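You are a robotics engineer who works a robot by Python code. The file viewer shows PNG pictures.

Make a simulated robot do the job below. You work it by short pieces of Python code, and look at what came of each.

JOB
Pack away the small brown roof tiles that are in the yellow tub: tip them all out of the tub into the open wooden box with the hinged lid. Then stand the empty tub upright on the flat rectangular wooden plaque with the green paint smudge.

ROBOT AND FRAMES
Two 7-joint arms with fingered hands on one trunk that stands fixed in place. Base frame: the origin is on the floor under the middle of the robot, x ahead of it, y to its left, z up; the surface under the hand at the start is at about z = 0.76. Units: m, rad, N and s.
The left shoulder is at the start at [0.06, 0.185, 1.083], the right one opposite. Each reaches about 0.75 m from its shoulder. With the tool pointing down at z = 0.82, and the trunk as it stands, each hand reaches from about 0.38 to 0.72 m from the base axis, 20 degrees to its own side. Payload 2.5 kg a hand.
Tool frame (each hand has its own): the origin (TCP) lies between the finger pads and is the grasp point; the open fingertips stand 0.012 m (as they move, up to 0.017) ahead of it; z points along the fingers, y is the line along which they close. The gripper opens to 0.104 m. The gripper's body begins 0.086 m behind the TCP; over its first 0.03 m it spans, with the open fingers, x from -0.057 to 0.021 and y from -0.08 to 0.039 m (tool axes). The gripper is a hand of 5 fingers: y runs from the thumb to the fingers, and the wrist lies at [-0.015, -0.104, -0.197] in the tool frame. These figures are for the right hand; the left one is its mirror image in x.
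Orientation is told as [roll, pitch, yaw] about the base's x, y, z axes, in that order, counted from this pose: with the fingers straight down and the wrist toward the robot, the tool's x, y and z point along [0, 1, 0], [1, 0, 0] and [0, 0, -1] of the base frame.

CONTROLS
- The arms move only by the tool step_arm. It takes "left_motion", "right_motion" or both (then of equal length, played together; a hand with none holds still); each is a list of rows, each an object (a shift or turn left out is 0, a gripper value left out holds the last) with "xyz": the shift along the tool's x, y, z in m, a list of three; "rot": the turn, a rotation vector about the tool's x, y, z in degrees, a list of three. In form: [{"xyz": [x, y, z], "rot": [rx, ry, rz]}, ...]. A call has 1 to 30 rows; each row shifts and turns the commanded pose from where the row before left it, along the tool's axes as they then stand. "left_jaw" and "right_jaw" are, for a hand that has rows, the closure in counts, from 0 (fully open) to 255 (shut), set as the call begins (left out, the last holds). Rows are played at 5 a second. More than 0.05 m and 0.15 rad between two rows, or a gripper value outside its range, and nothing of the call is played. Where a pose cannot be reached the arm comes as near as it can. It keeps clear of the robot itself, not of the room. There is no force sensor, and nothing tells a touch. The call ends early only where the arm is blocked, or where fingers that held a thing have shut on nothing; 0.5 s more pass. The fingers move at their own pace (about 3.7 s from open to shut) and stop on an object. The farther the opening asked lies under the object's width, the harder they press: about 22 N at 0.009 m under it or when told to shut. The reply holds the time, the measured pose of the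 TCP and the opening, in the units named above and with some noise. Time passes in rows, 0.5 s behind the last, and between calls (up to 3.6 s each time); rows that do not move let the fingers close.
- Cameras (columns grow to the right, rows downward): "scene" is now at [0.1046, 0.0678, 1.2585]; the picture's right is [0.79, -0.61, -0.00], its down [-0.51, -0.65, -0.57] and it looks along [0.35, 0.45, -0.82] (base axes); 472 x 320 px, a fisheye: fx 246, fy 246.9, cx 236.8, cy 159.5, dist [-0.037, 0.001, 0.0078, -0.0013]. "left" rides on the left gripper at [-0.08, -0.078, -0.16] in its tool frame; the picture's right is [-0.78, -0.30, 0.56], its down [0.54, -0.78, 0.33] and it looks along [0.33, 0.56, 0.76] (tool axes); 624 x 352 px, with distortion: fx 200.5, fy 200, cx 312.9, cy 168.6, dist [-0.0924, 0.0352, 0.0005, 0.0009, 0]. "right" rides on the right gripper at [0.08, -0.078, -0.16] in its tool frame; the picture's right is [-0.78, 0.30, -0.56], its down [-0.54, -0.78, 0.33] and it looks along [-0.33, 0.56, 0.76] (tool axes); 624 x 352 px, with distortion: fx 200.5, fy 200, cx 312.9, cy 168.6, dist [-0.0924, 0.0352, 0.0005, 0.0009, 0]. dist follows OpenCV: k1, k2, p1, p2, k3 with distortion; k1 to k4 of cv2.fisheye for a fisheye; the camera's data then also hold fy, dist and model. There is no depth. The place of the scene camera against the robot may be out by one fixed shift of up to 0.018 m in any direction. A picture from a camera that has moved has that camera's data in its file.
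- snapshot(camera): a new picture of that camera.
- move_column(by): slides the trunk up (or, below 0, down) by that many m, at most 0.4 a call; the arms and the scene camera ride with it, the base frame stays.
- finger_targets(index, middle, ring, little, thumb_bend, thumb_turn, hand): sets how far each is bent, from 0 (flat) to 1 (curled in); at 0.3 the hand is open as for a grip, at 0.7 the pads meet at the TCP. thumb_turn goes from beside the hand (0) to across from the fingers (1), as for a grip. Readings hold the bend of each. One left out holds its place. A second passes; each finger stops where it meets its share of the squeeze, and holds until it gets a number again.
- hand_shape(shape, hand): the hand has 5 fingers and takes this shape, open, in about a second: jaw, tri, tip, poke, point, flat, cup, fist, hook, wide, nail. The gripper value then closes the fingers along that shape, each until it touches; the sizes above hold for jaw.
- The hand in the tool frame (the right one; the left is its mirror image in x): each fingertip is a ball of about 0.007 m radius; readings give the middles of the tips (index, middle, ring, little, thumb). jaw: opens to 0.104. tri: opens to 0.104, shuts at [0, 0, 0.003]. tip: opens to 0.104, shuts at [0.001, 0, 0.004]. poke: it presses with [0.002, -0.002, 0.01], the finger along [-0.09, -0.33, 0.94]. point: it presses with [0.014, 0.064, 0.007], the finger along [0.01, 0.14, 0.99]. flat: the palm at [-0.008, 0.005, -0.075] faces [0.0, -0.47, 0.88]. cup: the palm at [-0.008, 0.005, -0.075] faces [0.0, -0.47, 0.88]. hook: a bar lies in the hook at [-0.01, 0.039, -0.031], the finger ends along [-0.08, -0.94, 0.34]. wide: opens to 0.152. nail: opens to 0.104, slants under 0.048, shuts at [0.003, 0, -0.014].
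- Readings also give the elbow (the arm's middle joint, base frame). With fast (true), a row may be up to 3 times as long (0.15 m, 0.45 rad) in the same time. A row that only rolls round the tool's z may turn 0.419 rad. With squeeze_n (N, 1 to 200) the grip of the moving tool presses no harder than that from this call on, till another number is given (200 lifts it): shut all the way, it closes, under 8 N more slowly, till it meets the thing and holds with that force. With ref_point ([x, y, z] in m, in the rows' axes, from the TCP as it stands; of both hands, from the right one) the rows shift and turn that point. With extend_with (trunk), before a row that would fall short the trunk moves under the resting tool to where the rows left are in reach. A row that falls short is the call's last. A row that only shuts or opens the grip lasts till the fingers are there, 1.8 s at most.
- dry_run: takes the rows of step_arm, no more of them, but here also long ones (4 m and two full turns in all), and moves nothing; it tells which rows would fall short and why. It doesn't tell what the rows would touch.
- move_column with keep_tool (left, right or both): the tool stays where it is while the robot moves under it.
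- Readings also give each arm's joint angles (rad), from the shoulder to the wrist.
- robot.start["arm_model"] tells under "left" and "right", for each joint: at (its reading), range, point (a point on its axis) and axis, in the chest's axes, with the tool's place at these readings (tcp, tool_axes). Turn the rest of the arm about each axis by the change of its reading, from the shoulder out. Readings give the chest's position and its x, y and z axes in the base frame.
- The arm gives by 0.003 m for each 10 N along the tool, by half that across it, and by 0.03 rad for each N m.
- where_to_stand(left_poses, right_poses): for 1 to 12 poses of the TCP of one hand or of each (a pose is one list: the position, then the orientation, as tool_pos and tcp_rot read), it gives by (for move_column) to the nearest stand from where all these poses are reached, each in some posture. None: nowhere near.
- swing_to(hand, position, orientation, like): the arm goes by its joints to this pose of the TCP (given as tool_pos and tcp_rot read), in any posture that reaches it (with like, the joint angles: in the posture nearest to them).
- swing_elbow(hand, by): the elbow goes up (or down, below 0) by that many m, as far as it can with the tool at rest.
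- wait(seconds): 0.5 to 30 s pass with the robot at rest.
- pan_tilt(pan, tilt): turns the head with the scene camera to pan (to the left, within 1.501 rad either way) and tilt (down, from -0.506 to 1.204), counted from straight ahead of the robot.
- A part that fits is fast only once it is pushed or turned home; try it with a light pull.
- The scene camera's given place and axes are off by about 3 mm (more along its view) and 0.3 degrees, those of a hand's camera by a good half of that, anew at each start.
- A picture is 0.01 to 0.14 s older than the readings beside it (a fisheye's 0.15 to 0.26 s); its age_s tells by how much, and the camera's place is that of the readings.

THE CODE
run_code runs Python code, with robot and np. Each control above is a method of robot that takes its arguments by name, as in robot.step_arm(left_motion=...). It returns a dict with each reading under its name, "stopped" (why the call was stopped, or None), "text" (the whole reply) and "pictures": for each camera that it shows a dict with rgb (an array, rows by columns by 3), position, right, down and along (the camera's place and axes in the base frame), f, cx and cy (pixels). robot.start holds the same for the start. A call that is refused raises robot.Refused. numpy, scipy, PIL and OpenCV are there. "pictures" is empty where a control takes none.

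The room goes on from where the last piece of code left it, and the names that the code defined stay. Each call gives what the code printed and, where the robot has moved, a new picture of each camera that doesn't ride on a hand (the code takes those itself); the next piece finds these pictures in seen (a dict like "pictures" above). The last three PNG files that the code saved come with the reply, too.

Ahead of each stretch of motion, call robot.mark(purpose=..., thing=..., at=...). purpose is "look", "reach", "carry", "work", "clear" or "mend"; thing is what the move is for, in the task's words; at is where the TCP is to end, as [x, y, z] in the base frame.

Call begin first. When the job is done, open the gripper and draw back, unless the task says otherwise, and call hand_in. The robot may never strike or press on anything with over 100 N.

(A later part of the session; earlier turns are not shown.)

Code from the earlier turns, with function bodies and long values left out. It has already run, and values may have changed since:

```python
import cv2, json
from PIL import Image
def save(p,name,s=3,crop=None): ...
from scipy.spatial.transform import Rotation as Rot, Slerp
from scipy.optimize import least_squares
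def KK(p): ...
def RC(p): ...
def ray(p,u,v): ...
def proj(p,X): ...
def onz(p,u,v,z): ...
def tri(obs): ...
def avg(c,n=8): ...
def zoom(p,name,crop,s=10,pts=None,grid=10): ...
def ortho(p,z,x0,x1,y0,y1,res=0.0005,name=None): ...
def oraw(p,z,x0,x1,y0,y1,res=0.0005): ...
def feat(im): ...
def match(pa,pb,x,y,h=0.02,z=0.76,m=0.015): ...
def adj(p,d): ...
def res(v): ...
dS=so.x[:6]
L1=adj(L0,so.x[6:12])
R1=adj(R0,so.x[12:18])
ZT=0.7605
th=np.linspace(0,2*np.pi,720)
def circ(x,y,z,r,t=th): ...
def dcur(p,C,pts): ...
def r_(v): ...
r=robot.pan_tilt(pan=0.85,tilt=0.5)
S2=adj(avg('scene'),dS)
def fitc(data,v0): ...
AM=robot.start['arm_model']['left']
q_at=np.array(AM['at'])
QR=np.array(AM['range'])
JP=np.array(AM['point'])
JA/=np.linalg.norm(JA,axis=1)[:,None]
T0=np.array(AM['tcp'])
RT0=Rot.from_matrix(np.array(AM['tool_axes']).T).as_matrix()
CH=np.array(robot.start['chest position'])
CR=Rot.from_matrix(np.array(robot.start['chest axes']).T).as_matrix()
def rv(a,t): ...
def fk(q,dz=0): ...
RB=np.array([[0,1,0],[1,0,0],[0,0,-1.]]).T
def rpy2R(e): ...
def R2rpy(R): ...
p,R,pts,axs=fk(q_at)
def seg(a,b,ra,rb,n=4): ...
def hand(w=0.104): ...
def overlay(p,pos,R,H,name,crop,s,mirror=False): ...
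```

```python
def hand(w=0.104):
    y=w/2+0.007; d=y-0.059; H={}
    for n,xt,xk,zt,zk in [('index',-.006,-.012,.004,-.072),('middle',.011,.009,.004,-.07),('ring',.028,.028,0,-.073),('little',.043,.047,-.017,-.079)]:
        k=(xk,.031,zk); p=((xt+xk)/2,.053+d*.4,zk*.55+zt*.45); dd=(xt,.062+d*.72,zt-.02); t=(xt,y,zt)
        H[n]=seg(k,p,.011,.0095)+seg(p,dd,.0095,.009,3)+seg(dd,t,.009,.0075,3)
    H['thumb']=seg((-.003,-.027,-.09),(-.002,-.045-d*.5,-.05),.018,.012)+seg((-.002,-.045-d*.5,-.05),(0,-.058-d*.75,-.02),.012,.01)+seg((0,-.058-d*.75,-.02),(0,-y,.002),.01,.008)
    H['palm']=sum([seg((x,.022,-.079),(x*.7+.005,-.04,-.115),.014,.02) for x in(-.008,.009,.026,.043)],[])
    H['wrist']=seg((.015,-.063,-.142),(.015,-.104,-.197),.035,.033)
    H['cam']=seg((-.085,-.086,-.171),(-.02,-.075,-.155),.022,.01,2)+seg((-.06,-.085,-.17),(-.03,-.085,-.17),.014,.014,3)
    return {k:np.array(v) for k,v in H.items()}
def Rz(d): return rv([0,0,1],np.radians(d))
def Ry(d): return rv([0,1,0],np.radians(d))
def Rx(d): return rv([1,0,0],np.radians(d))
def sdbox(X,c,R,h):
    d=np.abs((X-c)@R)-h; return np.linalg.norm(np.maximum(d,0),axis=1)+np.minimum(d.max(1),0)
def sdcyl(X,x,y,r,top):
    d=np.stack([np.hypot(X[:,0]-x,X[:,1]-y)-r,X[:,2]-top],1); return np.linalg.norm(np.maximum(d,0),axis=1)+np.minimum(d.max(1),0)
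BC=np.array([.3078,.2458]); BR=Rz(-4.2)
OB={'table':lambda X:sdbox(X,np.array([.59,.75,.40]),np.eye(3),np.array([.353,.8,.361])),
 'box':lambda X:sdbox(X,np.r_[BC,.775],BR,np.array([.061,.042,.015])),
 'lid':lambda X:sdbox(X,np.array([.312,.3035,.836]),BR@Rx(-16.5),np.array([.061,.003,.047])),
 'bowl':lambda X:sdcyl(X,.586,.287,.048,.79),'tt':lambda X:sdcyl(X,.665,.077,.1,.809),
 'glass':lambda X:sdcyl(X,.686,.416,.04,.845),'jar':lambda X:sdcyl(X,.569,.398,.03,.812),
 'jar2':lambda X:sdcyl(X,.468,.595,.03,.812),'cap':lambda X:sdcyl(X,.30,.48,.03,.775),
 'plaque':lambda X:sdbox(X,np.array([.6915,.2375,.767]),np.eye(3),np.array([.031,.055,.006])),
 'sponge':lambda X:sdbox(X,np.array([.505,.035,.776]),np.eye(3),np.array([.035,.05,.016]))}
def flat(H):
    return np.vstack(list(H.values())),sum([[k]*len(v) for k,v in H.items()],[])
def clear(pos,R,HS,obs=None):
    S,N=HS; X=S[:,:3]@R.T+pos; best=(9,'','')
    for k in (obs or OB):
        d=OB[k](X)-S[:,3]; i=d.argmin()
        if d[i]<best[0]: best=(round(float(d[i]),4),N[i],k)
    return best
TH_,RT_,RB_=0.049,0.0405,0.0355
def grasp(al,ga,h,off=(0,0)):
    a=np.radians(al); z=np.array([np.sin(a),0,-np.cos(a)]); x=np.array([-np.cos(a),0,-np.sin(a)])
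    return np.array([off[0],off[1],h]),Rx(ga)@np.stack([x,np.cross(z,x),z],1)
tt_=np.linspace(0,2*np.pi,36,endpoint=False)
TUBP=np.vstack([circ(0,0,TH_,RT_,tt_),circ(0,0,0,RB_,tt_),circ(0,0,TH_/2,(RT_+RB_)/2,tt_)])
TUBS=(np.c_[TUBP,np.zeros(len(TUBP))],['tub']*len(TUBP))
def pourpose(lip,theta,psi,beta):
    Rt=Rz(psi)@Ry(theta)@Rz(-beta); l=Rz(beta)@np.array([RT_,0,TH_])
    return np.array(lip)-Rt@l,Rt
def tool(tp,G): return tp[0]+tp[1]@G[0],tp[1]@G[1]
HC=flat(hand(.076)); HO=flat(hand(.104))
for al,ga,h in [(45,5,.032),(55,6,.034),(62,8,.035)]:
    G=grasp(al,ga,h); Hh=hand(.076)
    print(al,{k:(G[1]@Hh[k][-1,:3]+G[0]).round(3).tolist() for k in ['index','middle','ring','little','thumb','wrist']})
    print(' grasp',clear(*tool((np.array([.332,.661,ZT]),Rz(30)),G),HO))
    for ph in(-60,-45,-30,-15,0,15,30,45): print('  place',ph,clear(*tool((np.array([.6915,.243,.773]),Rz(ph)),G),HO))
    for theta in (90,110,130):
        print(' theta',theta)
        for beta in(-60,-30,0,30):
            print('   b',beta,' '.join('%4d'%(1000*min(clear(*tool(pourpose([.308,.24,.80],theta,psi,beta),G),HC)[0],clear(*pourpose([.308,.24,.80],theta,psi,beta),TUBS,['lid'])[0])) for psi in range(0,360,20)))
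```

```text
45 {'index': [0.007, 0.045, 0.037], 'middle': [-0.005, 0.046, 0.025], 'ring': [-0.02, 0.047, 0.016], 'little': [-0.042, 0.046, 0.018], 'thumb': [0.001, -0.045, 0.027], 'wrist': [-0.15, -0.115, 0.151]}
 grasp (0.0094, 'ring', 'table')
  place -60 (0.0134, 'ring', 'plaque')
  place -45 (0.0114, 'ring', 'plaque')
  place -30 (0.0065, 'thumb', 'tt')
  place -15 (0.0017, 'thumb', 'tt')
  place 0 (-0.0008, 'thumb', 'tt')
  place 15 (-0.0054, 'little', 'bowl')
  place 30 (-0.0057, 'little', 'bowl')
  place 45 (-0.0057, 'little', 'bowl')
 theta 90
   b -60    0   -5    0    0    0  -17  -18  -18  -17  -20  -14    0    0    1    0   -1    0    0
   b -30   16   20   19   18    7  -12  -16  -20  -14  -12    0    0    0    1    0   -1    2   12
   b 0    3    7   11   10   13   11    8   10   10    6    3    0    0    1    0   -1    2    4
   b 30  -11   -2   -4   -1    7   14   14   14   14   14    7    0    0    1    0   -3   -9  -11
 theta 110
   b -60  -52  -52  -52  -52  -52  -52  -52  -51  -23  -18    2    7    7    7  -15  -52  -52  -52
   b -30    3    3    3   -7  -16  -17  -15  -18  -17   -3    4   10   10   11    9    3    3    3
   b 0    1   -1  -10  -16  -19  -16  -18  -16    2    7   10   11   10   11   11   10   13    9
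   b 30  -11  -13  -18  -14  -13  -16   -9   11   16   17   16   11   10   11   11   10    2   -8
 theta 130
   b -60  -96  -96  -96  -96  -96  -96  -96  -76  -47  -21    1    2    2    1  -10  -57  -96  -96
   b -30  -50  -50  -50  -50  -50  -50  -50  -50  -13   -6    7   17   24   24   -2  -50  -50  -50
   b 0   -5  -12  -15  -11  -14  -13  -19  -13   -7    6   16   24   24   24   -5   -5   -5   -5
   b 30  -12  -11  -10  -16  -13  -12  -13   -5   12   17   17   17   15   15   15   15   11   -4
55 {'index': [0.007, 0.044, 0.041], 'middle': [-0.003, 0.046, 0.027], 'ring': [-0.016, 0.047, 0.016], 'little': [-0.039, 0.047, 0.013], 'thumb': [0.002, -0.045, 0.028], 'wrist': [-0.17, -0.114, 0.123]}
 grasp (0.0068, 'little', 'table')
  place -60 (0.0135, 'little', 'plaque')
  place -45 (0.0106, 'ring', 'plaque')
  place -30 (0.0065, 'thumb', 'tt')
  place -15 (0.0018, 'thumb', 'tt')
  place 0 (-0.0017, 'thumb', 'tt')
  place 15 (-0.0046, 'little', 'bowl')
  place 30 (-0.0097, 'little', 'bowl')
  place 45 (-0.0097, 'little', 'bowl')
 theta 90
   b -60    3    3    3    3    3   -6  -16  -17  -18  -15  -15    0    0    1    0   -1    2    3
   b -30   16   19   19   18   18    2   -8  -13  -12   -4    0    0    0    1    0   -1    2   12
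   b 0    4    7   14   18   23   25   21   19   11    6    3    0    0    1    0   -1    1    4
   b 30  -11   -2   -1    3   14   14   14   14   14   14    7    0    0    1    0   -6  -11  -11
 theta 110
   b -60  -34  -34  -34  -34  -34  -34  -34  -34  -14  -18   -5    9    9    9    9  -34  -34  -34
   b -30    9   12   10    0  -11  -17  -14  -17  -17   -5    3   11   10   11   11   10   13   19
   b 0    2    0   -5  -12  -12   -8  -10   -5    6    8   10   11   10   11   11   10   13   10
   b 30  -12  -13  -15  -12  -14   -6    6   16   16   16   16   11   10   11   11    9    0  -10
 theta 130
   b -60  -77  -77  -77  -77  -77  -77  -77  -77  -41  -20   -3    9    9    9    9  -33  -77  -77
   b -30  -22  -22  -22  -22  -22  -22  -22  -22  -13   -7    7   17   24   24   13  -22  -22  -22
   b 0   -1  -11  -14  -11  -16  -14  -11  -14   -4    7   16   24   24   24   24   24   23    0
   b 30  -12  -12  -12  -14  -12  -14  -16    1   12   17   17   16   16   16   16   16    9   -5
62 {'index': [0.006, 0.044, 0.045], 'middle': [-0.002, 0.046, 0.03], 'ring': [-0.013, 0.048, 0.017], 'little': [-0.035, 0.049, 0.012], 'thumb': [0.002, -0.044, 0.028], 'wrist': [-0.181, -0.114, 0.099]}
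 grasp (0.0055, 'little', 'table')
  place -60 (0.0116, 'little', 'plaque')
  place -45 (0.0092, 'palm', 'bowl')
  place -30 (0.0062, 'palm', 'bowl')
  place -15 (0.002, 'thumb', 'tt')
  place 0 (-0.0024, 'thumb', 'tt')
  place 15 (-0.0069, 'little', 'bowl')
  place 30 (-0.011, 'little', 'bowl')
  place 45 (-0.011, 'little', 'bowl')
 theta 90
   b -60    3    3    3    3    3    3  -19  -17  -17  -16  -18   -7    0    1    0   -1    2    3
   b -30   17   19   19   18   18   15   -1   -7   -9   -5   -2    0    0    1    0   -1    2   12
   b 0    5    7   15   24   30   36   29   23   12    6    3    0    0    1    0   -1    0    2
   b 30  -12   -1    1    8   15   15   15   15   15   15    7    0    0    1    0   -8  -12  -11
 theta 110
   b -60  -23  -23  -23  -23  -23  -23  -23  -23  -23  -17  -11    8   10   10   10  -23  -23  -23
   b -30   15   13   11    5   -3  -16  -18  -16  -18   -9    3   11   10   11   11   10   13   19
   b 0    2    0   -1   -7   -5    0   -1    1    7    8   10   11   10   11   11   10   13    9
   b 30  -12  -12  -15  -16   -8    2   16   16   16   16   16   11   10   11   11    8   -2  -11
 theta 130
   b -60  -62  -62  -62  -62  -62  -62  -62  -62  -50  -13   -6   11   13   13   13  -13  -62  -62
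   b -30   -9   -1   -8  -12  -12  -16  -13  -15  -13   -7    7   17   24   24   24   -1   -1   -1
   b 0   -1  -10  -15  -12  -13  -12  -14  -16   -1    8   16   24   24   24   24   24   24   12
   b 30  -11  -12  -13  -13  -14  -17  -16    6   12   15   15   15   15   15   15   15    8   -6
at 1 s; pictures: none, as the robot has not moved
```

```python
def ik(pos,R,q0,dz=0,wq=0.02):
    def f(q):
        p,Rq,_,_=fk(q,dz); return np.r_[(p-pos)*10,Rot.from_matrix(Rq@R.T).as_rotvec()*2,wq*(q-q0)]
    so=least_squares(f,np.clip(q0,QR[:,0]+.031,QR[:,1]-.031),bounds=(QR[:,0]+.03,QR[:,1]-.03))
    return so.x,np.linalg.norm(so.fun[:3])/10,np.linalg.norm(so.fun[3:6])/2
def rows_from(cur,poses):
    rows=[];p,R=cur
    for p2,R2 in poses:
        rows.append({'xyz':(R.T@(p2-p)).tolist(),'rot':np.degrees(Rot.from_matrix(R.T@R2).as_rotvec()).tolist()}); p,R=p2,R2
    return rows
CUR=(np.array([0.3427,0.3733,1.0612]),rpy2R([-0.002,0.001,0]))
G=grasp(54,6,.034)
TUB=np.array([.3323,.6609,ZT])
keys=[(TUB+[-.05,0,.07],Rz(0)),(TUB,Rz(0)),(TUB+[0,-.03,.12],Rz(-10)),(np.array([.34,.42,.94]),Rz(-55)),(np.array([.34,.28,.93]),Rz(-85)),
 pourpose([.32,.22,.88],40,190,-20),pourpose([.32,.235,.82],75,180,10),pourpose([.32,.243,.80],92,176,25),pourpose([.32,.243,.80],110,176,28),pourpose([.32,.243,.80],135,176,28)]
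q=q_at.copy(); prev=CUR
for k in keys:
    T=tool(k,G)
    for s in np.linspace(0,1,5)[1:]:
        q,ep,er=ik(prev[0]+(T[0]-prev[0])*s,Slerp([0,1],Rot.from_matrix([prev[1],T[1]]))(s).as_matrix(),q)
    prev=T; pts=fk(q)[2]; a=T[1]@[0,.606,.795]
    print(T[0].round(3),'q',q.round(2),round(ep,4),round(er,3),'elb',pts[3].round(2),'wr',pts[5].round(2),'az/el',np.degrees([np.arctan2(a[1],a[0]),np.arcsin(a[2])]).round(),clear(*T,HC),clear(*k,TUBS))
d=robot.dry_run(left_motion=rows_from(CUR,[tool(k,G) for k in keys])); print(d)
```

```text
[0.282 0.661 0.864] q [ 0.04  0.44  1.39  1.65  0.66 -1.1   0.49] 0.0 0.0 elb [0.07 0.32 0.85] wr [0.11 0.55 0.96] az/el [ 45. -24.] (0.076, 'little', 'table') (0.0695, 'tub', 'table')
[0.332 0.661 0.794] q [ 0.13  0.38  1.28  1.43  0.63 -0.84  0.37] 0.0 0.0 elb [0.1  0.3  0.84] wr [0.16 0.55 0.89] az/el [ 45. -24.] (0.006, 'little', 'table') (-0.0005, 'tub', 'table')
[0.332 0.631 0.914] q [ 0.1   0.55  1.28  1.69  0.71 -1.25  0.53] 0.0 0.0 elb [0.09 0.34 0.86] wr [0.15 0.55 1.01] az/el [ 35. -24.] (0.126, 'little', 'table') (0.1016, 'tub', 'jar2')
[0.34  0.42  0.974] q [ 0.06  0.57  1.22  1.99  1.32 -1.74  0.49] 0.0 0.0 elb [0.08 0.35 0.87] wr [0.15 0.49 1.07] az/el [-10. -24.] (0.106, 'thumb', 'lid') (0.0894, 'tub', 'lid')
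[0.34  0.28  0.964] q [ 0.11  0.49  0.94  2.11  1.55 -1.83  0.46] 0.0 0.0 elb [0.1  0.33 0.86] wr [0.21 0.44 1.06] az/el [-40. -24.] (0.0569, 'little', 'lid') (0.0481, 'tub', 'lid')
[0.36  0.227 0.895] q [ 0.4   0.61  0.3   1.73  1.66 -1.98 -0.69] 0.0 0.0 elb [0.16 0.35 0.89] wr [0.36 0.4  1.04] az/el [-82. -34.] (0.0289, 'thumb', 'lid') (0.0381, 'tub', 'lid')
[0.345 0.235 0.855] q [ 0.2   0.69  0.23  2.18  1.4  -1.92 -1.27] 0.0 0.0 elb [0.12 0.36 0.89] wr [0.3  0.32 1.06] az/el [-70. -56.] (0.0161, 'thumb', 'lid') (0.0222, 'tub', 'box')
[0.334 0.242 0.841] q [-0.1   0.66  0.32  2.48  1.11 -1.77 -1.54] 0.0009 0.004 elb [0.06 0.36 0.87] wr [0.24 0.28 1.04] az/el [-40. -58.] (0.0132, 'thumb', 'lid') (0.0102, 'tub', 'box')
[0.32  0.243 0.843] q [-0.19  0.09  0.71  2.48  1.03 -1.82 -2.25] 0.026 0.12 elb [0.03 0.22 0.82] wr [0.19 0.32 0.99] az/el [-26. -43.] (0.0156, 'thumb', 'lid') (0.01, 'tub', 'box')
[0.302 0.244 0.839] q [-0.91 -0.    0.57  2.48  1.48 -0.8  -2.97] 0.0065 0.032 elb [-0.14  0.2   0.9 ] wr [0.1  0.29 0.91] az/el [-21. -20.] (0.0139, 'thumb', 'lid') (0.01, 'tub', 'box')
{'stopped': None, 'text': 'left hand would fall short: row 9, 10 (row 9: joint 4 at its end (1 is at the shoulder); short by 0.013 m and 0.297 rad; the last pose is in reach with the trunk moved by 0.05 m; with extend_with the robot looks for a place from which the rows are in reach)\nleft fingertips at the last pose, as now bent (base frame): [[0.313, 0.196, 0.811], [0.318, 0.189, 0.826], [0.318, 0.181, 0.842], [0.302, 0.173, 0.859], [0.291, 0.298, 0.864]]', 'left hand would fall short': 'row 9, 10 (row 9: joint 4 at its end (1 is at the shoulder); short by 0.013 m and 0.297 rad; the last pose is in reach with the trunk moved by 0.05 m; with extend_with the robot looks for a place from which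 the rows are in reach)', 'left fingertips at the last pose, as now bent (base frame)': [[0.313, 0.196, 0.811], [0.318, 0.189, 0.826], [0.318, 0.181, 0.842], [0.302, 0.173, 0.859], [0.291, 0.298, 0.864]], 'pictures': {}}
at 1 s; pictures: scene
```

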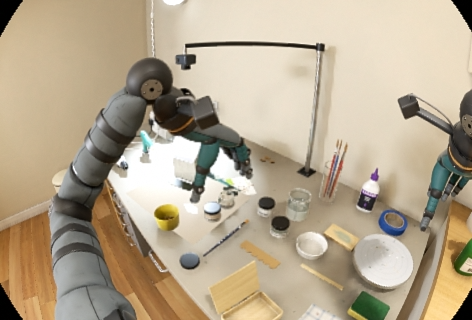

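```python
def interp(A,B,s): return A[0]+(B[0]-A[0])*s,Slerp([0,1],Rot.from_matrix([A[1],B[1]]))(s).as_matrix()
def ikm(pos,R,q0,dz):
    def f(q):
        p,Rq,pts,_=fk(q,dz); m=np.minimum(q-QR[:,0],QR[:,1]-q)
        return np.r_[(p-pos)*100,Rot.from_matrix(Rq@R.T).as_rotvec()*20,0.02*(q-q0),0.3*np.maximum(0,.5-m)]
    so=least_squares(f,q0); q=so.x
    return q,np.linalg.norm(so.fun[:3])/100,np.minimum(q-QR[:,0],QR[:,1]-q).min()
PL=np.array([.6915,.243,.773])
for dz in (.06,.09,.12):
    print('dz',dz)
    q=q_at.copy(); prev=(CUR[0]+[0,0,dz],CUR[1])
    for k in keys+keys[-2:4:-1]+[(np.array([.5,.24,.88]),Rz(-60)),(PL+[0,0,.05],Rz(-40)),(PL,Rz(-40))]:
        T=tool(k,G)
        for s in np.linspace(0,1,4)[1:]: q,ep,m=ikm(*interp(prev,T,s),q,dz)
        prev=T; pts=fk(q,dz)[2]; a=T[1]@[0,.606,.795]
        print(T[0].round(3),'q',q.round(2),round(ep,4),round(m,2),'elb',pts[3].round(2),'wr',pts[5].round(2))
def pl(T): return list(T[0])+list(R2rpy(T[1]))
print(robot.where_to_stand(left_poses=[pl(tool(k,G)) for k in keys+[(PL,Rz(-40))]])['text'])
```

```text
dz 0.06
[0.282 0.661 0.864] q [-0.15  0.41  1.26  1.51  0.82 -0.8   0.51] 0.0 0.81 elb [0.03 0.31 0.91] wr [0.11 0.55 0.96]
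[0.332 0.661 0.794] q [-0.02  0.42  1.12  1.21  0.86 -0.55  0.33] 0.0 0.82 elb [0.06 0.31 0.9 ] wr [0.16 0.55 0.89]
[0.332 0.631 0.914] q [-0.12  0.5   1.19  1.59  0.86 -0.96  0.55] 0.0 0.91 elb [0.04 0.33 0.92] wr [0.15 0.55 1.01]
[0.34  0.42  0.974] q [-0.26  0.51  1.15  1.95  1.44 -1.41  0.36] 0.0 0.56 elb [0.01 0.33 0.92] wr [0.15 0.49 1.07]
[0.34  0.28  0.964] q [-0.22  0.52  0.86  2.05  1.63 -1.51  0.24] 0.0 0.46 elb [0.02 0.33 0.92] wr [0.21 0.44 1.06]
[0.36  0.227 0.895] q [ 0.21  0.95 -0.04  1.67  1.91 -1.51 -0.95] 0.0 0.5 elb [0.11 0.41 0.99] wr [0.36 0.4  1.04]
[0.345 0.235 0.855] q [-0.04  1.05  0.    2.13  1.49 -1.35 -1.37] 0.0 0.39 elb [0.07 0.42 1.01] wr [0.3  0.32 1.06]
[0.334 0.242 0.841] q [-0.4   0.99  0.15  2.4   1.03 -1.2  -1.46] 0.0 0.11 elb [0.02 0.41 1.  ] wr [0.24 0.28 1.04]
[0.32  0.243 0.843] q [-0.66  0.34  0.38  2.52  0.83 -1.15 -2.07] 0.0 -0.01 elb [-0.08  0.28  0.93] wr [0.17 0.28 1.  ]
[0.302 0.244 0.839] q [-0.92  0.04  0.42  2.31  1.52 -0.66 -3.16] 0.0 -0.16 elb [-0.14  0.2   0.97] wr [0.1  0.28 0.92]
[0.32  0.243 0.843] q [-0.57  0.14  0.45  2.52  0.83 -1.31 -2.23] 0.0 -0.01 elb [-0.07  0.23  0.91] wr [0.17 0.28 1.  ]
[0.334 0.242 0.841] q [-0.31  0.64  0.24  2.4   0.96 -1.51 -1.67] 0.0 0.11 elb [0.01 0.35 0.93] wr [0.24 0.28 1.04]
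[0.345 0.235 0.855] q [-0.03  0.9   0.08  2.13  1.41 -1.51 -1.39] 0.0 0.39 elb [0.08 0.4  0.98] wr [0.3  0.32 1.06]
[0.36  0.227 0.895] q [ 0.21  0.95 -0.04  1.67  1.92 -1.51 -0.95] 0.0 0.5 elb [0.11 0.41 0.99] wr [0.36 0.4  1.04]
[0.5   0.24  0.914] q [ 0.02  0.43  0.27  1.97  0.83 -0.97  0.72] 0.0 0.55 elb [0.08 0.3  0.9 ] wr [0.32 0.33 1.01]
[0.692 0.243 0.857] q [ 0.65  0.1   0.16  1.02  0.16 -0.53  0.88] 0.0 0.5 elb [0.24 0.22 0.94] wr [0.49 0.26 0.95]
[0.692 0.243 0.807] q [ 0.67  0.12  0.11  0.79  0.25 -0.32  0.83] 0.0 0.52 elb [0.24 0.22 0.95] wr [0.49 0.26 0.9 ]
dz 0.09
[0.282 0.661 0.864] q [-0.13  0.38  1.26  1.42  0.87 -0.73  0.39] 0.0 0.78 elb [0.03 0.3  0.93] wr [0.11 0.55 0.96]
[0.332 0.661 0.794] q [ 0.02  0.42  1.13  1.07  1.01 -0.49  0.12] 0.0 0.82 elb [0.07 0.31 0.93] wr [0.16 0.55 0.89]
[0.332 0.631 0.914] q [-0.1   0.46  1.19  1.53  0.88 -0.91  0.45] 0.0 0.86 elb [0.04 0.32 0.94] wr [0.15 0.55 1.01]
[0.34  0.42  0.974] q [-0.26  0.45  1.13  1.91  1.42 -1.38  0.26] 0.0 0.61 elb [0.01 0.32 0.94] wr [0.15 0.49 1.07]
[0.34  0.28  0.964] q [-0.23  0.44  0.84  2.01  1.59 -1.51  0.14] 0.0 0.5 elb [0.02 0.32 0.94] wr [0.21 0.44 1.06]
[0.36  0.227 0.895] q [ 0.17  0.89 -0.04  1.62  1.86 -1.51 -1.02] 0.0 0.5 elb [0.11 0.4  1.01] wr [0.36 0.4  1.04]
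[0.345 0.235 0.855] q [-0.08  0.99 -0.03  2.08  1.42 -1.32 -1.43] 0.0 0.43 elb [0.07 0.41 1.02] wr [0.3  0.32 1.06]
[0.334 0.242 0.841] q [-0.42  0.95  0.07  2.34  0.96 -1.12 -1.51] 0.0 0.17 elb [0.01 0.41 1.02] wr [0.24 0.28 1.04]
[0.32  0.243 0.843] q [-0.66  0.25  0.35  2.43  0.81 -1.09 -2.21] 0.0 0.08 elb [-0.09  0.26  0.96] wr [0.17 0.28 1.  ]
[0.302 0.244 0.839] q [-1.04  0.81 -0.03  2.19  1.15  0.24 -2.51] 0.0 0.12 elb [-0.09  0.38  1.06] wr [0.1  0.28 0.92]
[0.32  0.243 0.843] q [-0.62  0.14  0.4   2.43  0.81 -1.19 -2.3 ] 0.0 0.08 elb [-0.08  0.23  0.95] wr [0.17 0.28 1.  ]
[0.334 0.242 0.841] q [-0.33  0.49  0.24  2.34  0.86 -1.51 -1.82] 0.0 0.17 elb [0.   0.32 0.94] wr [0.24 0.28 1.04]
[0.345 0.235 0.855] q [-0.07  0.81  0.08  2.08  1.32 -1.51 -1.47] 0.0 0.43 elb [0.07 0.38 0.99] wr [0.3  0.32 1.06]
[0.36  0.227 0.895] q [ 0.18  0.89 -0.04  1.62  1.86 -1.51 -1.02] 0.0 0.5 elb [0.11 0.4  1.01] wr [0.36 0.4  1.04]
[0.5   0.24  0.914] q [ 0.    0.34  0.29  1.9   0.85 -0.93  0.58] 0.0 0.61 elb [0.08 0.28 0.92] wr [0.32 0.33 1.01]
[0.692 0.243 0.857] q [ 0.65  0.1   0.17  0.9   0.21 -0.41  0.82] 0.0 0.5 elb [0.24 0.22 0.97] wr [0.49 0.26 0.95]
[0.692 0.243 0.807] q [ 0.72  0.16  0.    0.57  0.42 -0.15  0.75] 0.0 0.53 elb [0.25 0.23 0.99] wr [0.49 0.26 0.9 ]
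dz 0.12
[0.282 0.661 0.864] q [-0.11  0.37  1.26  1.32  0.95 -0.67  0.25] 0.0 0.77 elb [0.04 0.3  0.96] wr [0.11 0.55 0.96]
[0.332 0.661 0.794] q [ 0.08  0.43  1.18  0.89  1.21 -0.46 -0.2 ] 0.0 0.84 elb [0.09 0.32 0.97] wr [0.16 0.55 0.89]
[0.332 0.631 0.914] q [-0.04  0.41  1.21  1.45  0.9  -0.87  0.31] 0.0 0.82 elb [0.06 0.31 0.96] wr [0.15 0.55 1.01]
[0.34  0.42  0.974] q [-0.23  0.38  1.11  1.85  1.39 -1.37  0.15] 0.0 0.63 elb [0.01 0.3  0.96] wr [0.15 0.49 1.07]
[0.34  0.28  0.964] q [-0.23  0.38  0.82  1.95  1.55 -1.51  0.03] 0.0 0.5 elb [0.02 0.3  0.96] wr [0.21 0.44 1.06]
[0.36  0.227 0.895] q [ 0.16  0.83 -0.04  1.55  1.8  -1.51 -1.1 ] 0.0 0.5 elb [0.11 0.39 1.03] wr [0.36 0.4  1.04]
[0.345 0.235 0.855] q [-0.1   0.93 -0.06  2.02  1.36 -1.29 -1.5 ] 0.0 0.49 elb [0.06 0.4  1.04] wr [0.3  0.32 1.06]
[0.334 0.242 0.841] q [-0.42  0.9  -0.    2.26  0.9  -1.06 -1.57] 0.0 0.25 elb [0.01 0.4  1.04] wr [0.24 0.28 1.04]
[0.32  0.243 0.843] q [-0.66  0.21  0.32  2.33  0.81 -1.01 -2.31] 0.0 0.19 elb [-0.09  0.25  0.99] wr [0.17 0.28 1.  ]
[0.302 0.244 0.839] q [-0.68  1.16 -0.61  2.06  1.47  0.68 -2.66] 0.0 0.34 elb [-0.    0.43  1.1 ] wr [0.1  0.28 0.92]
[0.32  0.243 0.843] q [ 1.1   1.46 -2.21  2.33  2.57  0.6  -3.12] 0.0001 -0.11 elb [0.09 0.45 1.17] wr [0.17 0.28 1.  ]
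[0.334 0.242 0.841] q [ 2.07  0.9  -3.13  2.26  2.7   0.42 -2.51] 0.0001 -0.57 elb [0.22 0.4  1.27] wr [0.24 0.28 1.04]
[0.345 0.235 0.855] q [ 1.44  1.39 -2.02  2.02  1.78 -0.59 -1.5 ] 0.0 0.49 elb [0.12 0.45 1.19] wr [0.3  0.32 1.06]
[0.36  0.227 0.895] q [ 0.62  1.26 -0.98  1.55  2.38 -1.07 -1.35] 0.0 0.49 elb [0.13 0.44 1.13] wr [0.36 0.4  1.04]
[0.5   0.24  0.914] q [ 1.09  1.29 -1.78  1.82  2.41  0.39  0.09] 0.0 0.45 elb [0.14 0.44 1.16] wr [0.32 0.33 1.01]
[0.692 0.243 0.857] q [ 1.11  0.5  -1.8   0.73  2.75  0.35  0.12] 0.0 0.11 elb [0.28 0.3  1.09] wr [0.49 0.26 0.95]
[0.692 0.243 0.807] q [ 0.96  0.22 -1.61  0.16  1.74  0.2   0.99] 0.0048 0.12 elb [0.28 0.23 1.05] wr [0.49 0.26 0.9 ]
by: None
at 1 s; pictures: scene
```

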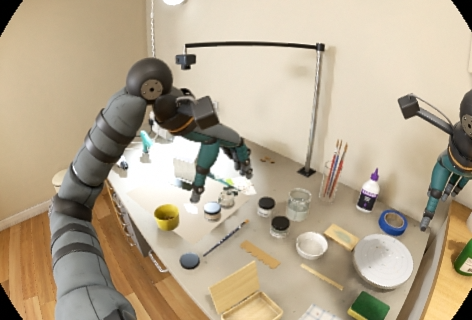

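```python
import time
t0=time.time()
for k in [keys[1]]+keys[5:]+[(PL,Rz(-40))]:
    print(tool(k,G)[0].round(3),robot.where_to_stand(left_poses=[pl(tool(k,G))])['text'])
print(time.time()-t0)
for theta in(125,140):
  for psi in (170,185,200):
    print(theta,psi,[ (b,robot.where_to_stand(left_poses=[pl(tool(pourpose([.325,.243,.80],theta,psi,b),G))])['by'],clear(*tool(pourpose([.325,.243,.80],theta,psi,b),G),HC)) for b in (0,15,30,45)])
print(time.time()-t0)
```

```text
[0.332 0.661 0.794] by: 0.0
[0.36  0.227 0.895] by: 0.0
[0.345 0.235 0.855] by: 0.0
[0.334 0.242 0.841] by: 0.0
[0.32  0.243 0.843] by: 0.1
[0.302 0.244 0.839] by: 0.1
[0.692 0.243 0.807] by: -0.2
0.9511556625366211
125 170 [(0, 0.0, (-0.0005, 'thumb', 'lid')), (15, 0.0, (0.0072, 'thumb', 'lid')), (30, 0.1, (0.014, 'thumb', 'lid')), (45, 0.1, (0.0079, 'index', 'box'))]
125 185 [(0, 0.0, (0.0063, 'thumb', 'lid')), (15, 0.1, (0.0115, 'thumb', 'lid')), (30, 0.1, (0.0171, 'index', 'box')), (45, 0.1, (0.0082, 'index', 'box'))]
125 200 [(0, 0.1, (0.0112, 'thumb', 'lid')), (15, 0.1, (0.0175, 'thumb', 'lid')), (30, 0.1, (0.0171, 'index', 'box')), (45, 0.1, (0.0081, 'index', 'box'))]
140 170 [(0, 0.0, (-0.0041, 'thumb', 'lid')), (15, 0.0, (0.0028, 'thumb', 'lid')), (30, 0.0, (0.0106, 'thumb', 'lid')), (45, 0.0, (0.0042, 'index', 'box'))]
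140 185 [(0, 0.0, (0.0058, 'thumb', 'lid')), (15, 0.0, (0.0121, 'thumb', 'lid')), (30, 0.1, (0.0147, 'index', 'box')), (45, 0.1, (0.0053, 'index', 'box'))]
140 200 [(0, 0.0, (0.0148, 'thumb', 'lid')), (15, 0.0, (0.0213, 'thumb', 'lid')), (30, 0.1, (0.0147, 'index', 'box')), (45, 0.0, (0.0053, 'index', 'box'))]
3.921292781829834
at 1 s; pictures: scene
```

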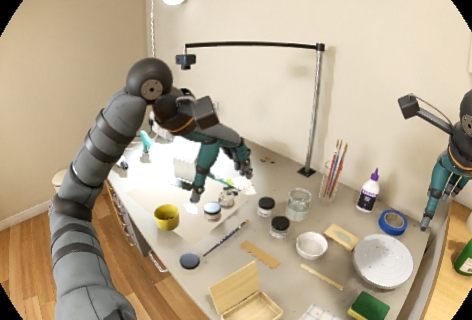

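```python
for ph in (-70,-60,-50,-40,-30,-20):
    T=tool((PL,Rz(ph)),G)
    d=robot.dry_run(left_motion=rows_from(CUR,[tool((np.array([.5,.26,.9]),Rz(-60)),G),tool((PL+[0,0,.05],Rz(ph)),G),T]))
    print(ph,robot.where_to_stand(left_poses=[pl(T)])['text'],d['text'].split('\n')[0])
    for dz in(.05,.08,.1):
        s=np.array([0,0,-dz])
        d=robot.dry_run(left_motion=rows_from(CUR,[tool((np.array([.5,.26,.9])+s,Rz(-60)),G),tool((PL+[0,0,.05]+s,Rz(ph)),G),(T[0]+s,T[1])]))
        print('    ',dz,d['text'].split('\n')[0])
```

```text
-70 by: -0.2 left hand would fall short: row 3 (row 3: the arm is stretched; short by 0.006 m and 0.0 rad; the last pose is in reach with the trunk moved by -0.05 m; with extend_with the robot looks for a place from which the rows are in reach)
     0.05 left hand would fall short: row 3 (row 3: the arm is stretched; short by 0.048 m and 0.0 rad; the last pose is in reach with the trunk moved by -0.1 m; with extend_with the robot looks for a place from which the rows are in reach)
     0.08 left hand would fall short: row 2, 3 (row 2: the arm is stretched; short by 0.014 m and 0.017 rad; the last pose is in reach with the trunk moved by -0.1 m; with extend_with the robot looks for a place from which the rows are in reach)
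     0.1 left hand would fall short: row 2, 3 (row 2: the arm is stretched; short by 0.021 m and 0.017 rad; the last pose is in reach with the trunk moved by -0.15 m; with extend_with the robot looks for a place from which the rows are in reach)
-60 by: -0.2 every row is in reach
     0.05 every row is in reach
     0.08 left hand would fall short: row 3 (row 3: the arm is stretched; short by 0.023 m and 0.0 rad; the last pose is in reach with the trunk moved by -0.15 m; with extend_with the robot looks for a place from which the rows are in reach)
     0.1 left hand would fall short: row 3 (row 3: the arm is stretched; short by 0.042 m and 0.0 rad; the last pose is in reach with the trunk moved by -0.15 m; with extend_with the robot looks for a place from which the rows are in reach)
-50 by: -0.2 every row is in reach
     0.05 every row is in reach
     0.08 every row is in reach
     0.1 left hand would fall short: row 3 (row 3: the arm is stretched; short by 0.008 m and 0.0 rad; the last pose is in reach with the trunk moved by -0.1 m; with extend_with the robot looks for a place from which the rows are in reach)
-40 by: -0.2 every row is in reach
     0.05 every row is in reach
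     0.08 every row is in reach
     0.1 every row is in reach
-30 by: -0.2 every row is in reach
     0.05 every row is in reach
     0.08 every row is in reach
     0.1 every row is in reach
-20 by: -0.2 every row is in reach
     0.05 every row is in reach
     0.08 every row is in reach
     0.1 every row is in reach
at 1 s; pictures: scene
```

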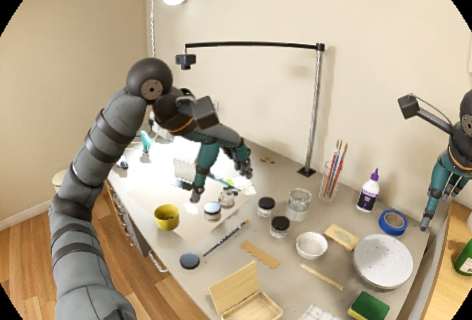

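```python
G=grasp(56,7,.0335)
def route(PK,dz,back=True):
    ks=[(TUB+[-.05,0,.07],Rz(0)),(TUB,Rz(0)),(TUB+[0,-.03,.12],Rz(-10)),(np.array([.36,.42,.93]),Rz(-55)),(np.array([.36,.28,.92]),Rz(-85))]+[pourpose(*k) for k in PK]
    return [(tool(k,G)[0]-[0,0,dz],tool(k,G)[1]) for k in ks]
for psi,b1,b2 in [(176,25,28),(180,20,20),(185,18,15),(185,22,22),(170,30,30),(160,35,38)]:
    PK=[([.33,.22,.89],40,200,-25),([.325,.235,.83],72,185,5),([.325,.243,.80],92,psi,b1),([.325,.243,.80],105,psi,b1),([.325,.243,.80],120,psi,b2),([.325,.243,.80],132,psi,b2),([.325,.243,.80],142,psi,b2)]
    print(psi,b1,b2,[clear(*tool(pourpose(*k),G),HC) for k in PK])
    for dz in(.06,.08,.1,.13,.16):
        d=robot.dry_run(left_motion=rows_from(CUR,route(PK,dz))); print('   ',dz,d['text'].split('\n')[0][:200])
```

```text
176 25 28 [(0.0295, 'thumb', 'lid'), (0.0141, 'thumb', 'lid'), (0.0129, 'thumb', 'lid'), (0.0138, 'thumb', 'lid'), (0.0152, 'thumb', 'lid'), (0.0142, 'thumb', 'lid'), (0.0128, 'thumb', 'lid')]
    0.06 every row is in reach
    0.08 every row is in reach
    0.1 every row is in reach
    0.13 every row is in reach
    0.16 every row is in reach
180 20 20 [(0.0295, 'thumb', 'lid'), (0.0141, 'thumb', 'lid'), (0.0093, 'thumb', 'lid'), (0.0111, 'thumb', 'lid'), (0.0122, 'thumb', 'lid'), (0.0122, 'thumb', 'lid'), (0.0116, 'thumb', 'lid')]
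    0.06 every row is in reach
    0.08 every row is in reach
    0.1 every row is in reach
    0.13 every row is in reach
    0.16 every row is in reach
185 18 15 [(0.0295, 'thumb', 'lid'), (0.0141, 'thumb', 'lid'), (0.0072, 'thumb', 'lid'), (0.01, 'thumb', 'lid'), (0.0111, 'thumb', 'lid'), (0.0121, 'thumb', 'lid'), (0.0124, 'thumb', 'lid')]
    0.06 every row is in reach
    0.08 every row is in reach
    0.1 every row is in reach
    0.13 every row is in reach
    0.16 every row is in reach
185 22 22 [(0.0295, 'thumb', 'lid'), (0.0141, 'thumb', 'lid'), (0.009, 'thumb', 'lid'), (0.0119, 'thumb', 'lid'), (0.0142, 'thumb', 'lid'), (0.0152, 'thumb', 'lid'), (0.0154, 'thumb', 'lid')]
    0.06 left hand would fall short: row 10 (row 10: joint 4 at its end (1 is at the shoulder); short by 0.01 m and 0.192 rad; another posture of the arm reaches the last pose; with extend_with the robot looks
    0.08 every row is in reach
    0.1 every row is in reach
    0.13 every row is in reach
    0.16 every row is in reach
170 30 30 [(0.0295, 'thumb', 'lid'), (0.0141, 'thumb', 'lid'), (0.0153, 'index', 'box'), (0.0165, 'index', 'box'), (0.0152, 'thumb', 'lid'), (0.0129, 'thumb', 'lid'), (0.0104, 'thumb', 'lid')]
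    0.06 every row is in reach
    0.08 every row is in reach
    0.1 every row is in reach
    0.13 every row is in reach
    0.16 every row is in reach
160 35 38 [(0.0295, 'thumb', 'lid'), (0.0141, 'thumb', 'lid'), (0.0124, 'index', 'box'), (0.0137, 'index', 'box'), (0.013, 'index', 'box'), (0.011, 'index', 'box'), (0.007, 'index', 'box')]
    0.06 left hand would fall short: row 12 (row 12: joint 1, 7 at its end (1 is at the shoulder); short by 0.006 m and 0.157 rad; another posture of the arm reaches the last pose; with extend_with the robot l
    0.08 every row is in reach
    0.1 every row is in reach
    0.13 every row is in reach
    0.16 every row is in reach
at 1 s; pictures: scene
```

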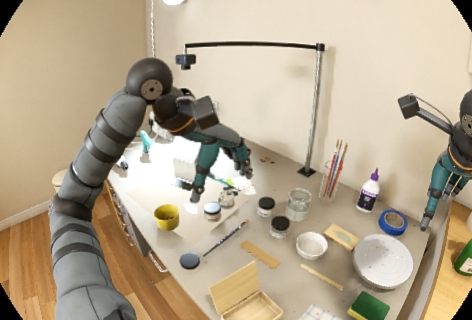

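```python
robot.mark(purpose="reach",thing="yellow tub",at=[0.3427,0.3733,1.0612])
r=robot.move_column(by=0.09,keep_tool='left'); print(r['text'])
r=robot.pan_tilt(pan=0.8,tilt=1.0)
robot.snapshot(camera='scene')
S3=adj(avg('scene'),dS); L3=avg('left')
pts=np.vstack([circ(*TUB[:2],ZT+TH_,RT_,th[::15]),circ(*TUB[:2],ZT+.002,RB_,th[::15])])
c=proj(S3,TUB+[0,0,.025])[0].astype(int)
a=zoom(S3,None,(c[0]-25,c[1]-22,c[0]+25,c[1]+23),16,pts,grid=5); b=zoom(L3,None,(262,260,312,305),16,pts,grid=5)
Image.fromarray(np.hstack([a,b])).save('a.png')
save(S3,'b.png')
```

```text
time: 3.4
left_tool_pos: [0.343, 0.3736, 1.0607]
left_tcp_rot: [-0.002, 0.001, 0.0]
left_width: 0.1035
left_shape: jaw
left_bend: [0.3, 0.3, 0.3, 0.3, 0.3, 0.97]
left_fingertips: [[-0.0066, 0.0569, 0.0025], [0.0109, 0.0593, 0.0041], [0.0284, 0.0597, 0.0005], [0.0426, 0.0571, -0.0189], [0.0003, -0.0589, 0.0017]]
left_joint angles: [-0.119, 1.162, 0.833, 2.171, 1.342, -1.752, 0.283]
left_elbow: [0.0617, 0.4364, 1.0806]
right_tool_pos: [0.5403, 0.0461, 1.1705]
right_tcp_rot: [-0.002, 0.004, -0.002]
right_width: 0.1036
right_shape: jaw
right_bend: [0.3, 0.3, 0.3, 0.3, 0.3, 0.97]
right_fingertips: [[0.0053, 0.0585, 0.0028], [-0.0104, 0.0586, 0.0039], [-0.0281, 0.059, -0.0007], [-0.0436, 0.0568, -0.0192], [0.0, -0.0595, 0.0014]]
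right_joint angles: [1.981, 0.051, -1.438, 1.082, -1.836, 1.564, -2.124]
right_elbow: [0.3051, -0.1812, 1.2817]
trunk travel left (down, up): [-0.728, 0.122]
chest position: [0.0033, 0.0018, 1.1729]
chest axes: [[1.0, 0.0, -0.0034], [0.0, 1.0, -0.0022], [0.0034, 0.0022, 1.0]]
head pan, tilt: [0.85, 0.497]
at 5 s; pictures: scene, a.png, b.png
```

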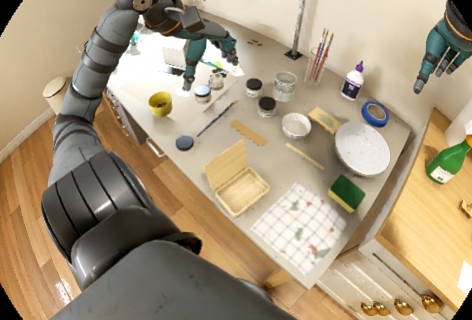

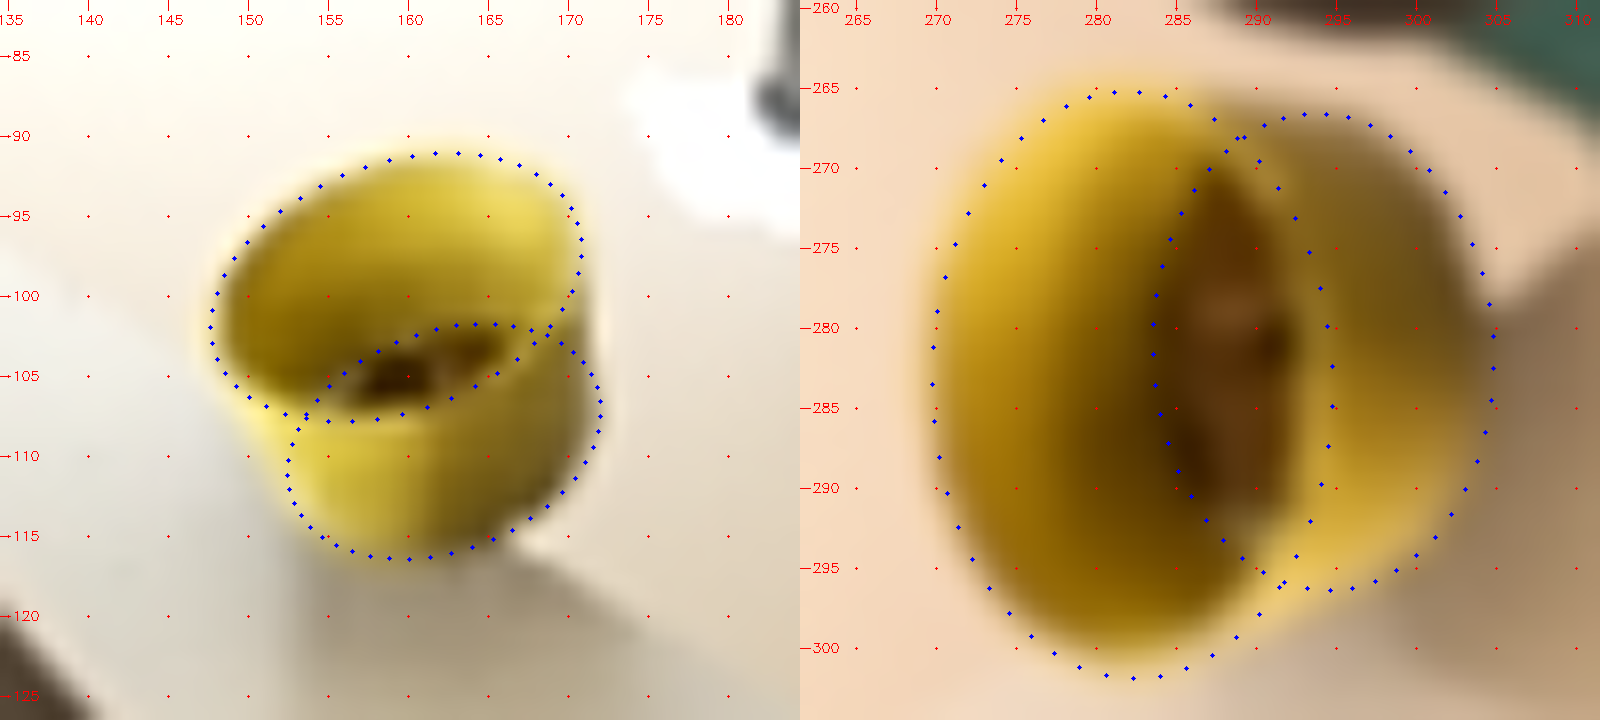

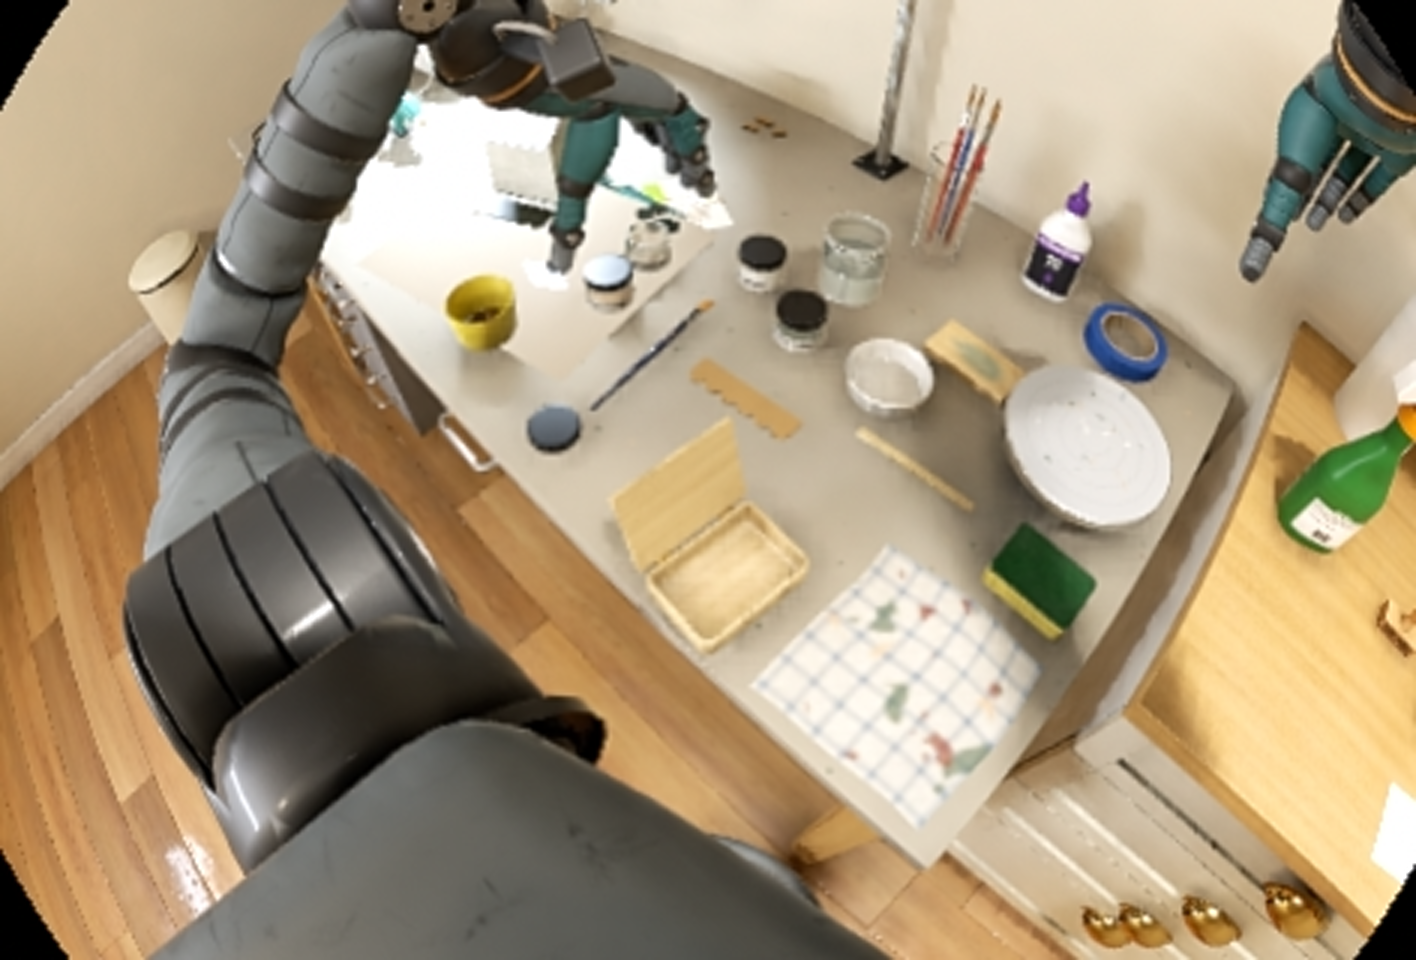

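```python
from scipy.interpolate import CubicSpline, PchipInterpolator
from scipy.spatial.transform import RotationSpline
def ang(A,B): return np.linalg.norm(Rot.from_matrix(A.T@B).as_rotvec())
def dense(K,n=300):
    s=np.r_[0,np.cumsum([np.hypot(np.linalg.norm(b[0]-a[0])/.04,ang(a[1],b[1])/.13)+1e-3 for a,b in zip(K,K[1:])])]
    u=np.linspace(0,s[-1],n)
    return list(zip(PchipInterpolator(s,[k[0] for k in K])(u),RotationSpline(s,Rot.from_matrix([k[1] for k in K]))(u).as_matrix()))
def resample(D,dp=.04,dr=.13,ein=2,eout=3):
    s=np.r_[0,np.cumsum([max(np.linalg.norm(b[0]-a[0])/dp,ang(a[1],b[1])/dr)+1e-9 for a,b in zip(D,D[1:])])]
    n=1
    while True:
        w=np.minimum(1,np.minimum(np.arange(1,n+1)/(ein+1),np.arange(n,0,-1)/(eout+1)))
        if w.sum()>=s[-1]: break
        n+=1
    u=np.minimum(np.cumsum(w)/w.sum()*s[-1],s[-1]); Ps=np.array([d[0] for d in D])
    return list(zip(np.stack([np.interp(u,s,Ps[:,i]) for i in range(3)],1),Slerp(s,Rot.from_matrix([d[1] for d in D]))(u).as_matrix()))
def meas(r): return np.array(r['left_tool_pos']),rpy2R(r['left_tcp_rot'])
def show(r):
    print('stopped',r['stopped']); print('\n'.join(l for l in r['text'].split('\n') if not l.startswith(('right_','head','chest axes'))))
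    m=meas(r); print('err',(m[0]-CUR[0]).round(4),np.degrees(Rot.from_matrix(m[1]@CUR[1].T).as_rotvec()).round(2))
def play(poses,**kw):
    global CUR,last
    for i in range(0,len(poses),30):
        ch=poses[i:i+30]; last=robot.step_arm(left_motion=rows_from(CUR,ch),**kw); CUR=ch[-1]
        if last['stopped'] or np.linalg.norm(meas(last)[0]-CUR[0])>.01: print('!!! off'); break
    show(last); return last
def dry(poses,cur=None):
    if len(poses)>30: poses=[poses[int(round(i))] for i in np.linspace(0,len(poses)-1,30)]
    return robot.dry_run(left_motion=rows_from(cur or CUR,poses))['text'].split('\n')[0]
ms=[meas(robot.snapshot(camera='left')) for i in range(1)] if 'left_tool_pos' in robot.snapshot(camera='left') else None
print(ms)
CUR=(np.array([0.3428,0.3734,1.0611]),rpy2R([-0.001,0.0005,0]))
PHI=-5
PRE=tool((TUB+Rz(PHI)@[-.04,0,.062],Rz(PHI)),G)
mid=interp(CUR,PRE,.62); mid=(np.array([.295,.59,.95]),mid[1])
path=resample(dense([CUR,mid,PRE]))
print(len(path),min(clear(*T,HO) for T in path))
PK=[([.33,.22,.89],40,200,-25),([.325,.235,.83],72,185,5)]+[([.325,.243,.80],t,176,27) for t in(92,110,125,142)]
d=dry([mid,PRE]+route(PK,0)[1:]); print(d)
if d.startswith('every'):
    robot.mark(purpose="reach",thing="yellow tub",at=tool((TUB,Rz(PHI)),G)[0].tolist())
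    r=play(path,left_jaw=0)
    robot.snapshot(camera='left'); L4=avg('left'); S4=adj(avg('scene'),dS)
    zoom(L4,'a.png',(200,100,450,330),5,pts,grid=20); zoom(S4,'b.png',(70,40,200,140),8,pts)
```

```text
None
16 (0.0687, 'little', 'table')
every row is in reach
stopped None
time: 9.1
left_tool_pos: [0.2911, 0.6658, 0.8584]
left_tcp_rot: [-0.98, -0.118, 1.481]
left_width: 0.1037
left_shape: jaw
left_bend: [0.3, 0.3, 0.3, 0.3, 0.3, 0.97]
left_fingertips: [[-0.0066, 0.0569, 0.0025], [0.0109, 0.0593, 0.0041], [0.0284, 0.0597, 0.0005], [0.0426, 0.0571, -0.0189], [0.0003, -0.0589, 0.0017]]
left_joint angles: [0.084, 0.398, 1.466, 1.29, 0.935, -0.925, 0.005]
left_elbow: [0.081, 0.3072, 0.9334]
left joints allow a turn about the tool's z of: [0.873, -1.92]
trunk travel left (down, up): [-0.728, 0.122]
chest position: [0.0028, 0.002, 1.1729]
err [-0.0014  0.0014  0.0024] [-0.25 -0.13 -0.16]
at 9 s; pictures: scene, a.png, b.png
```

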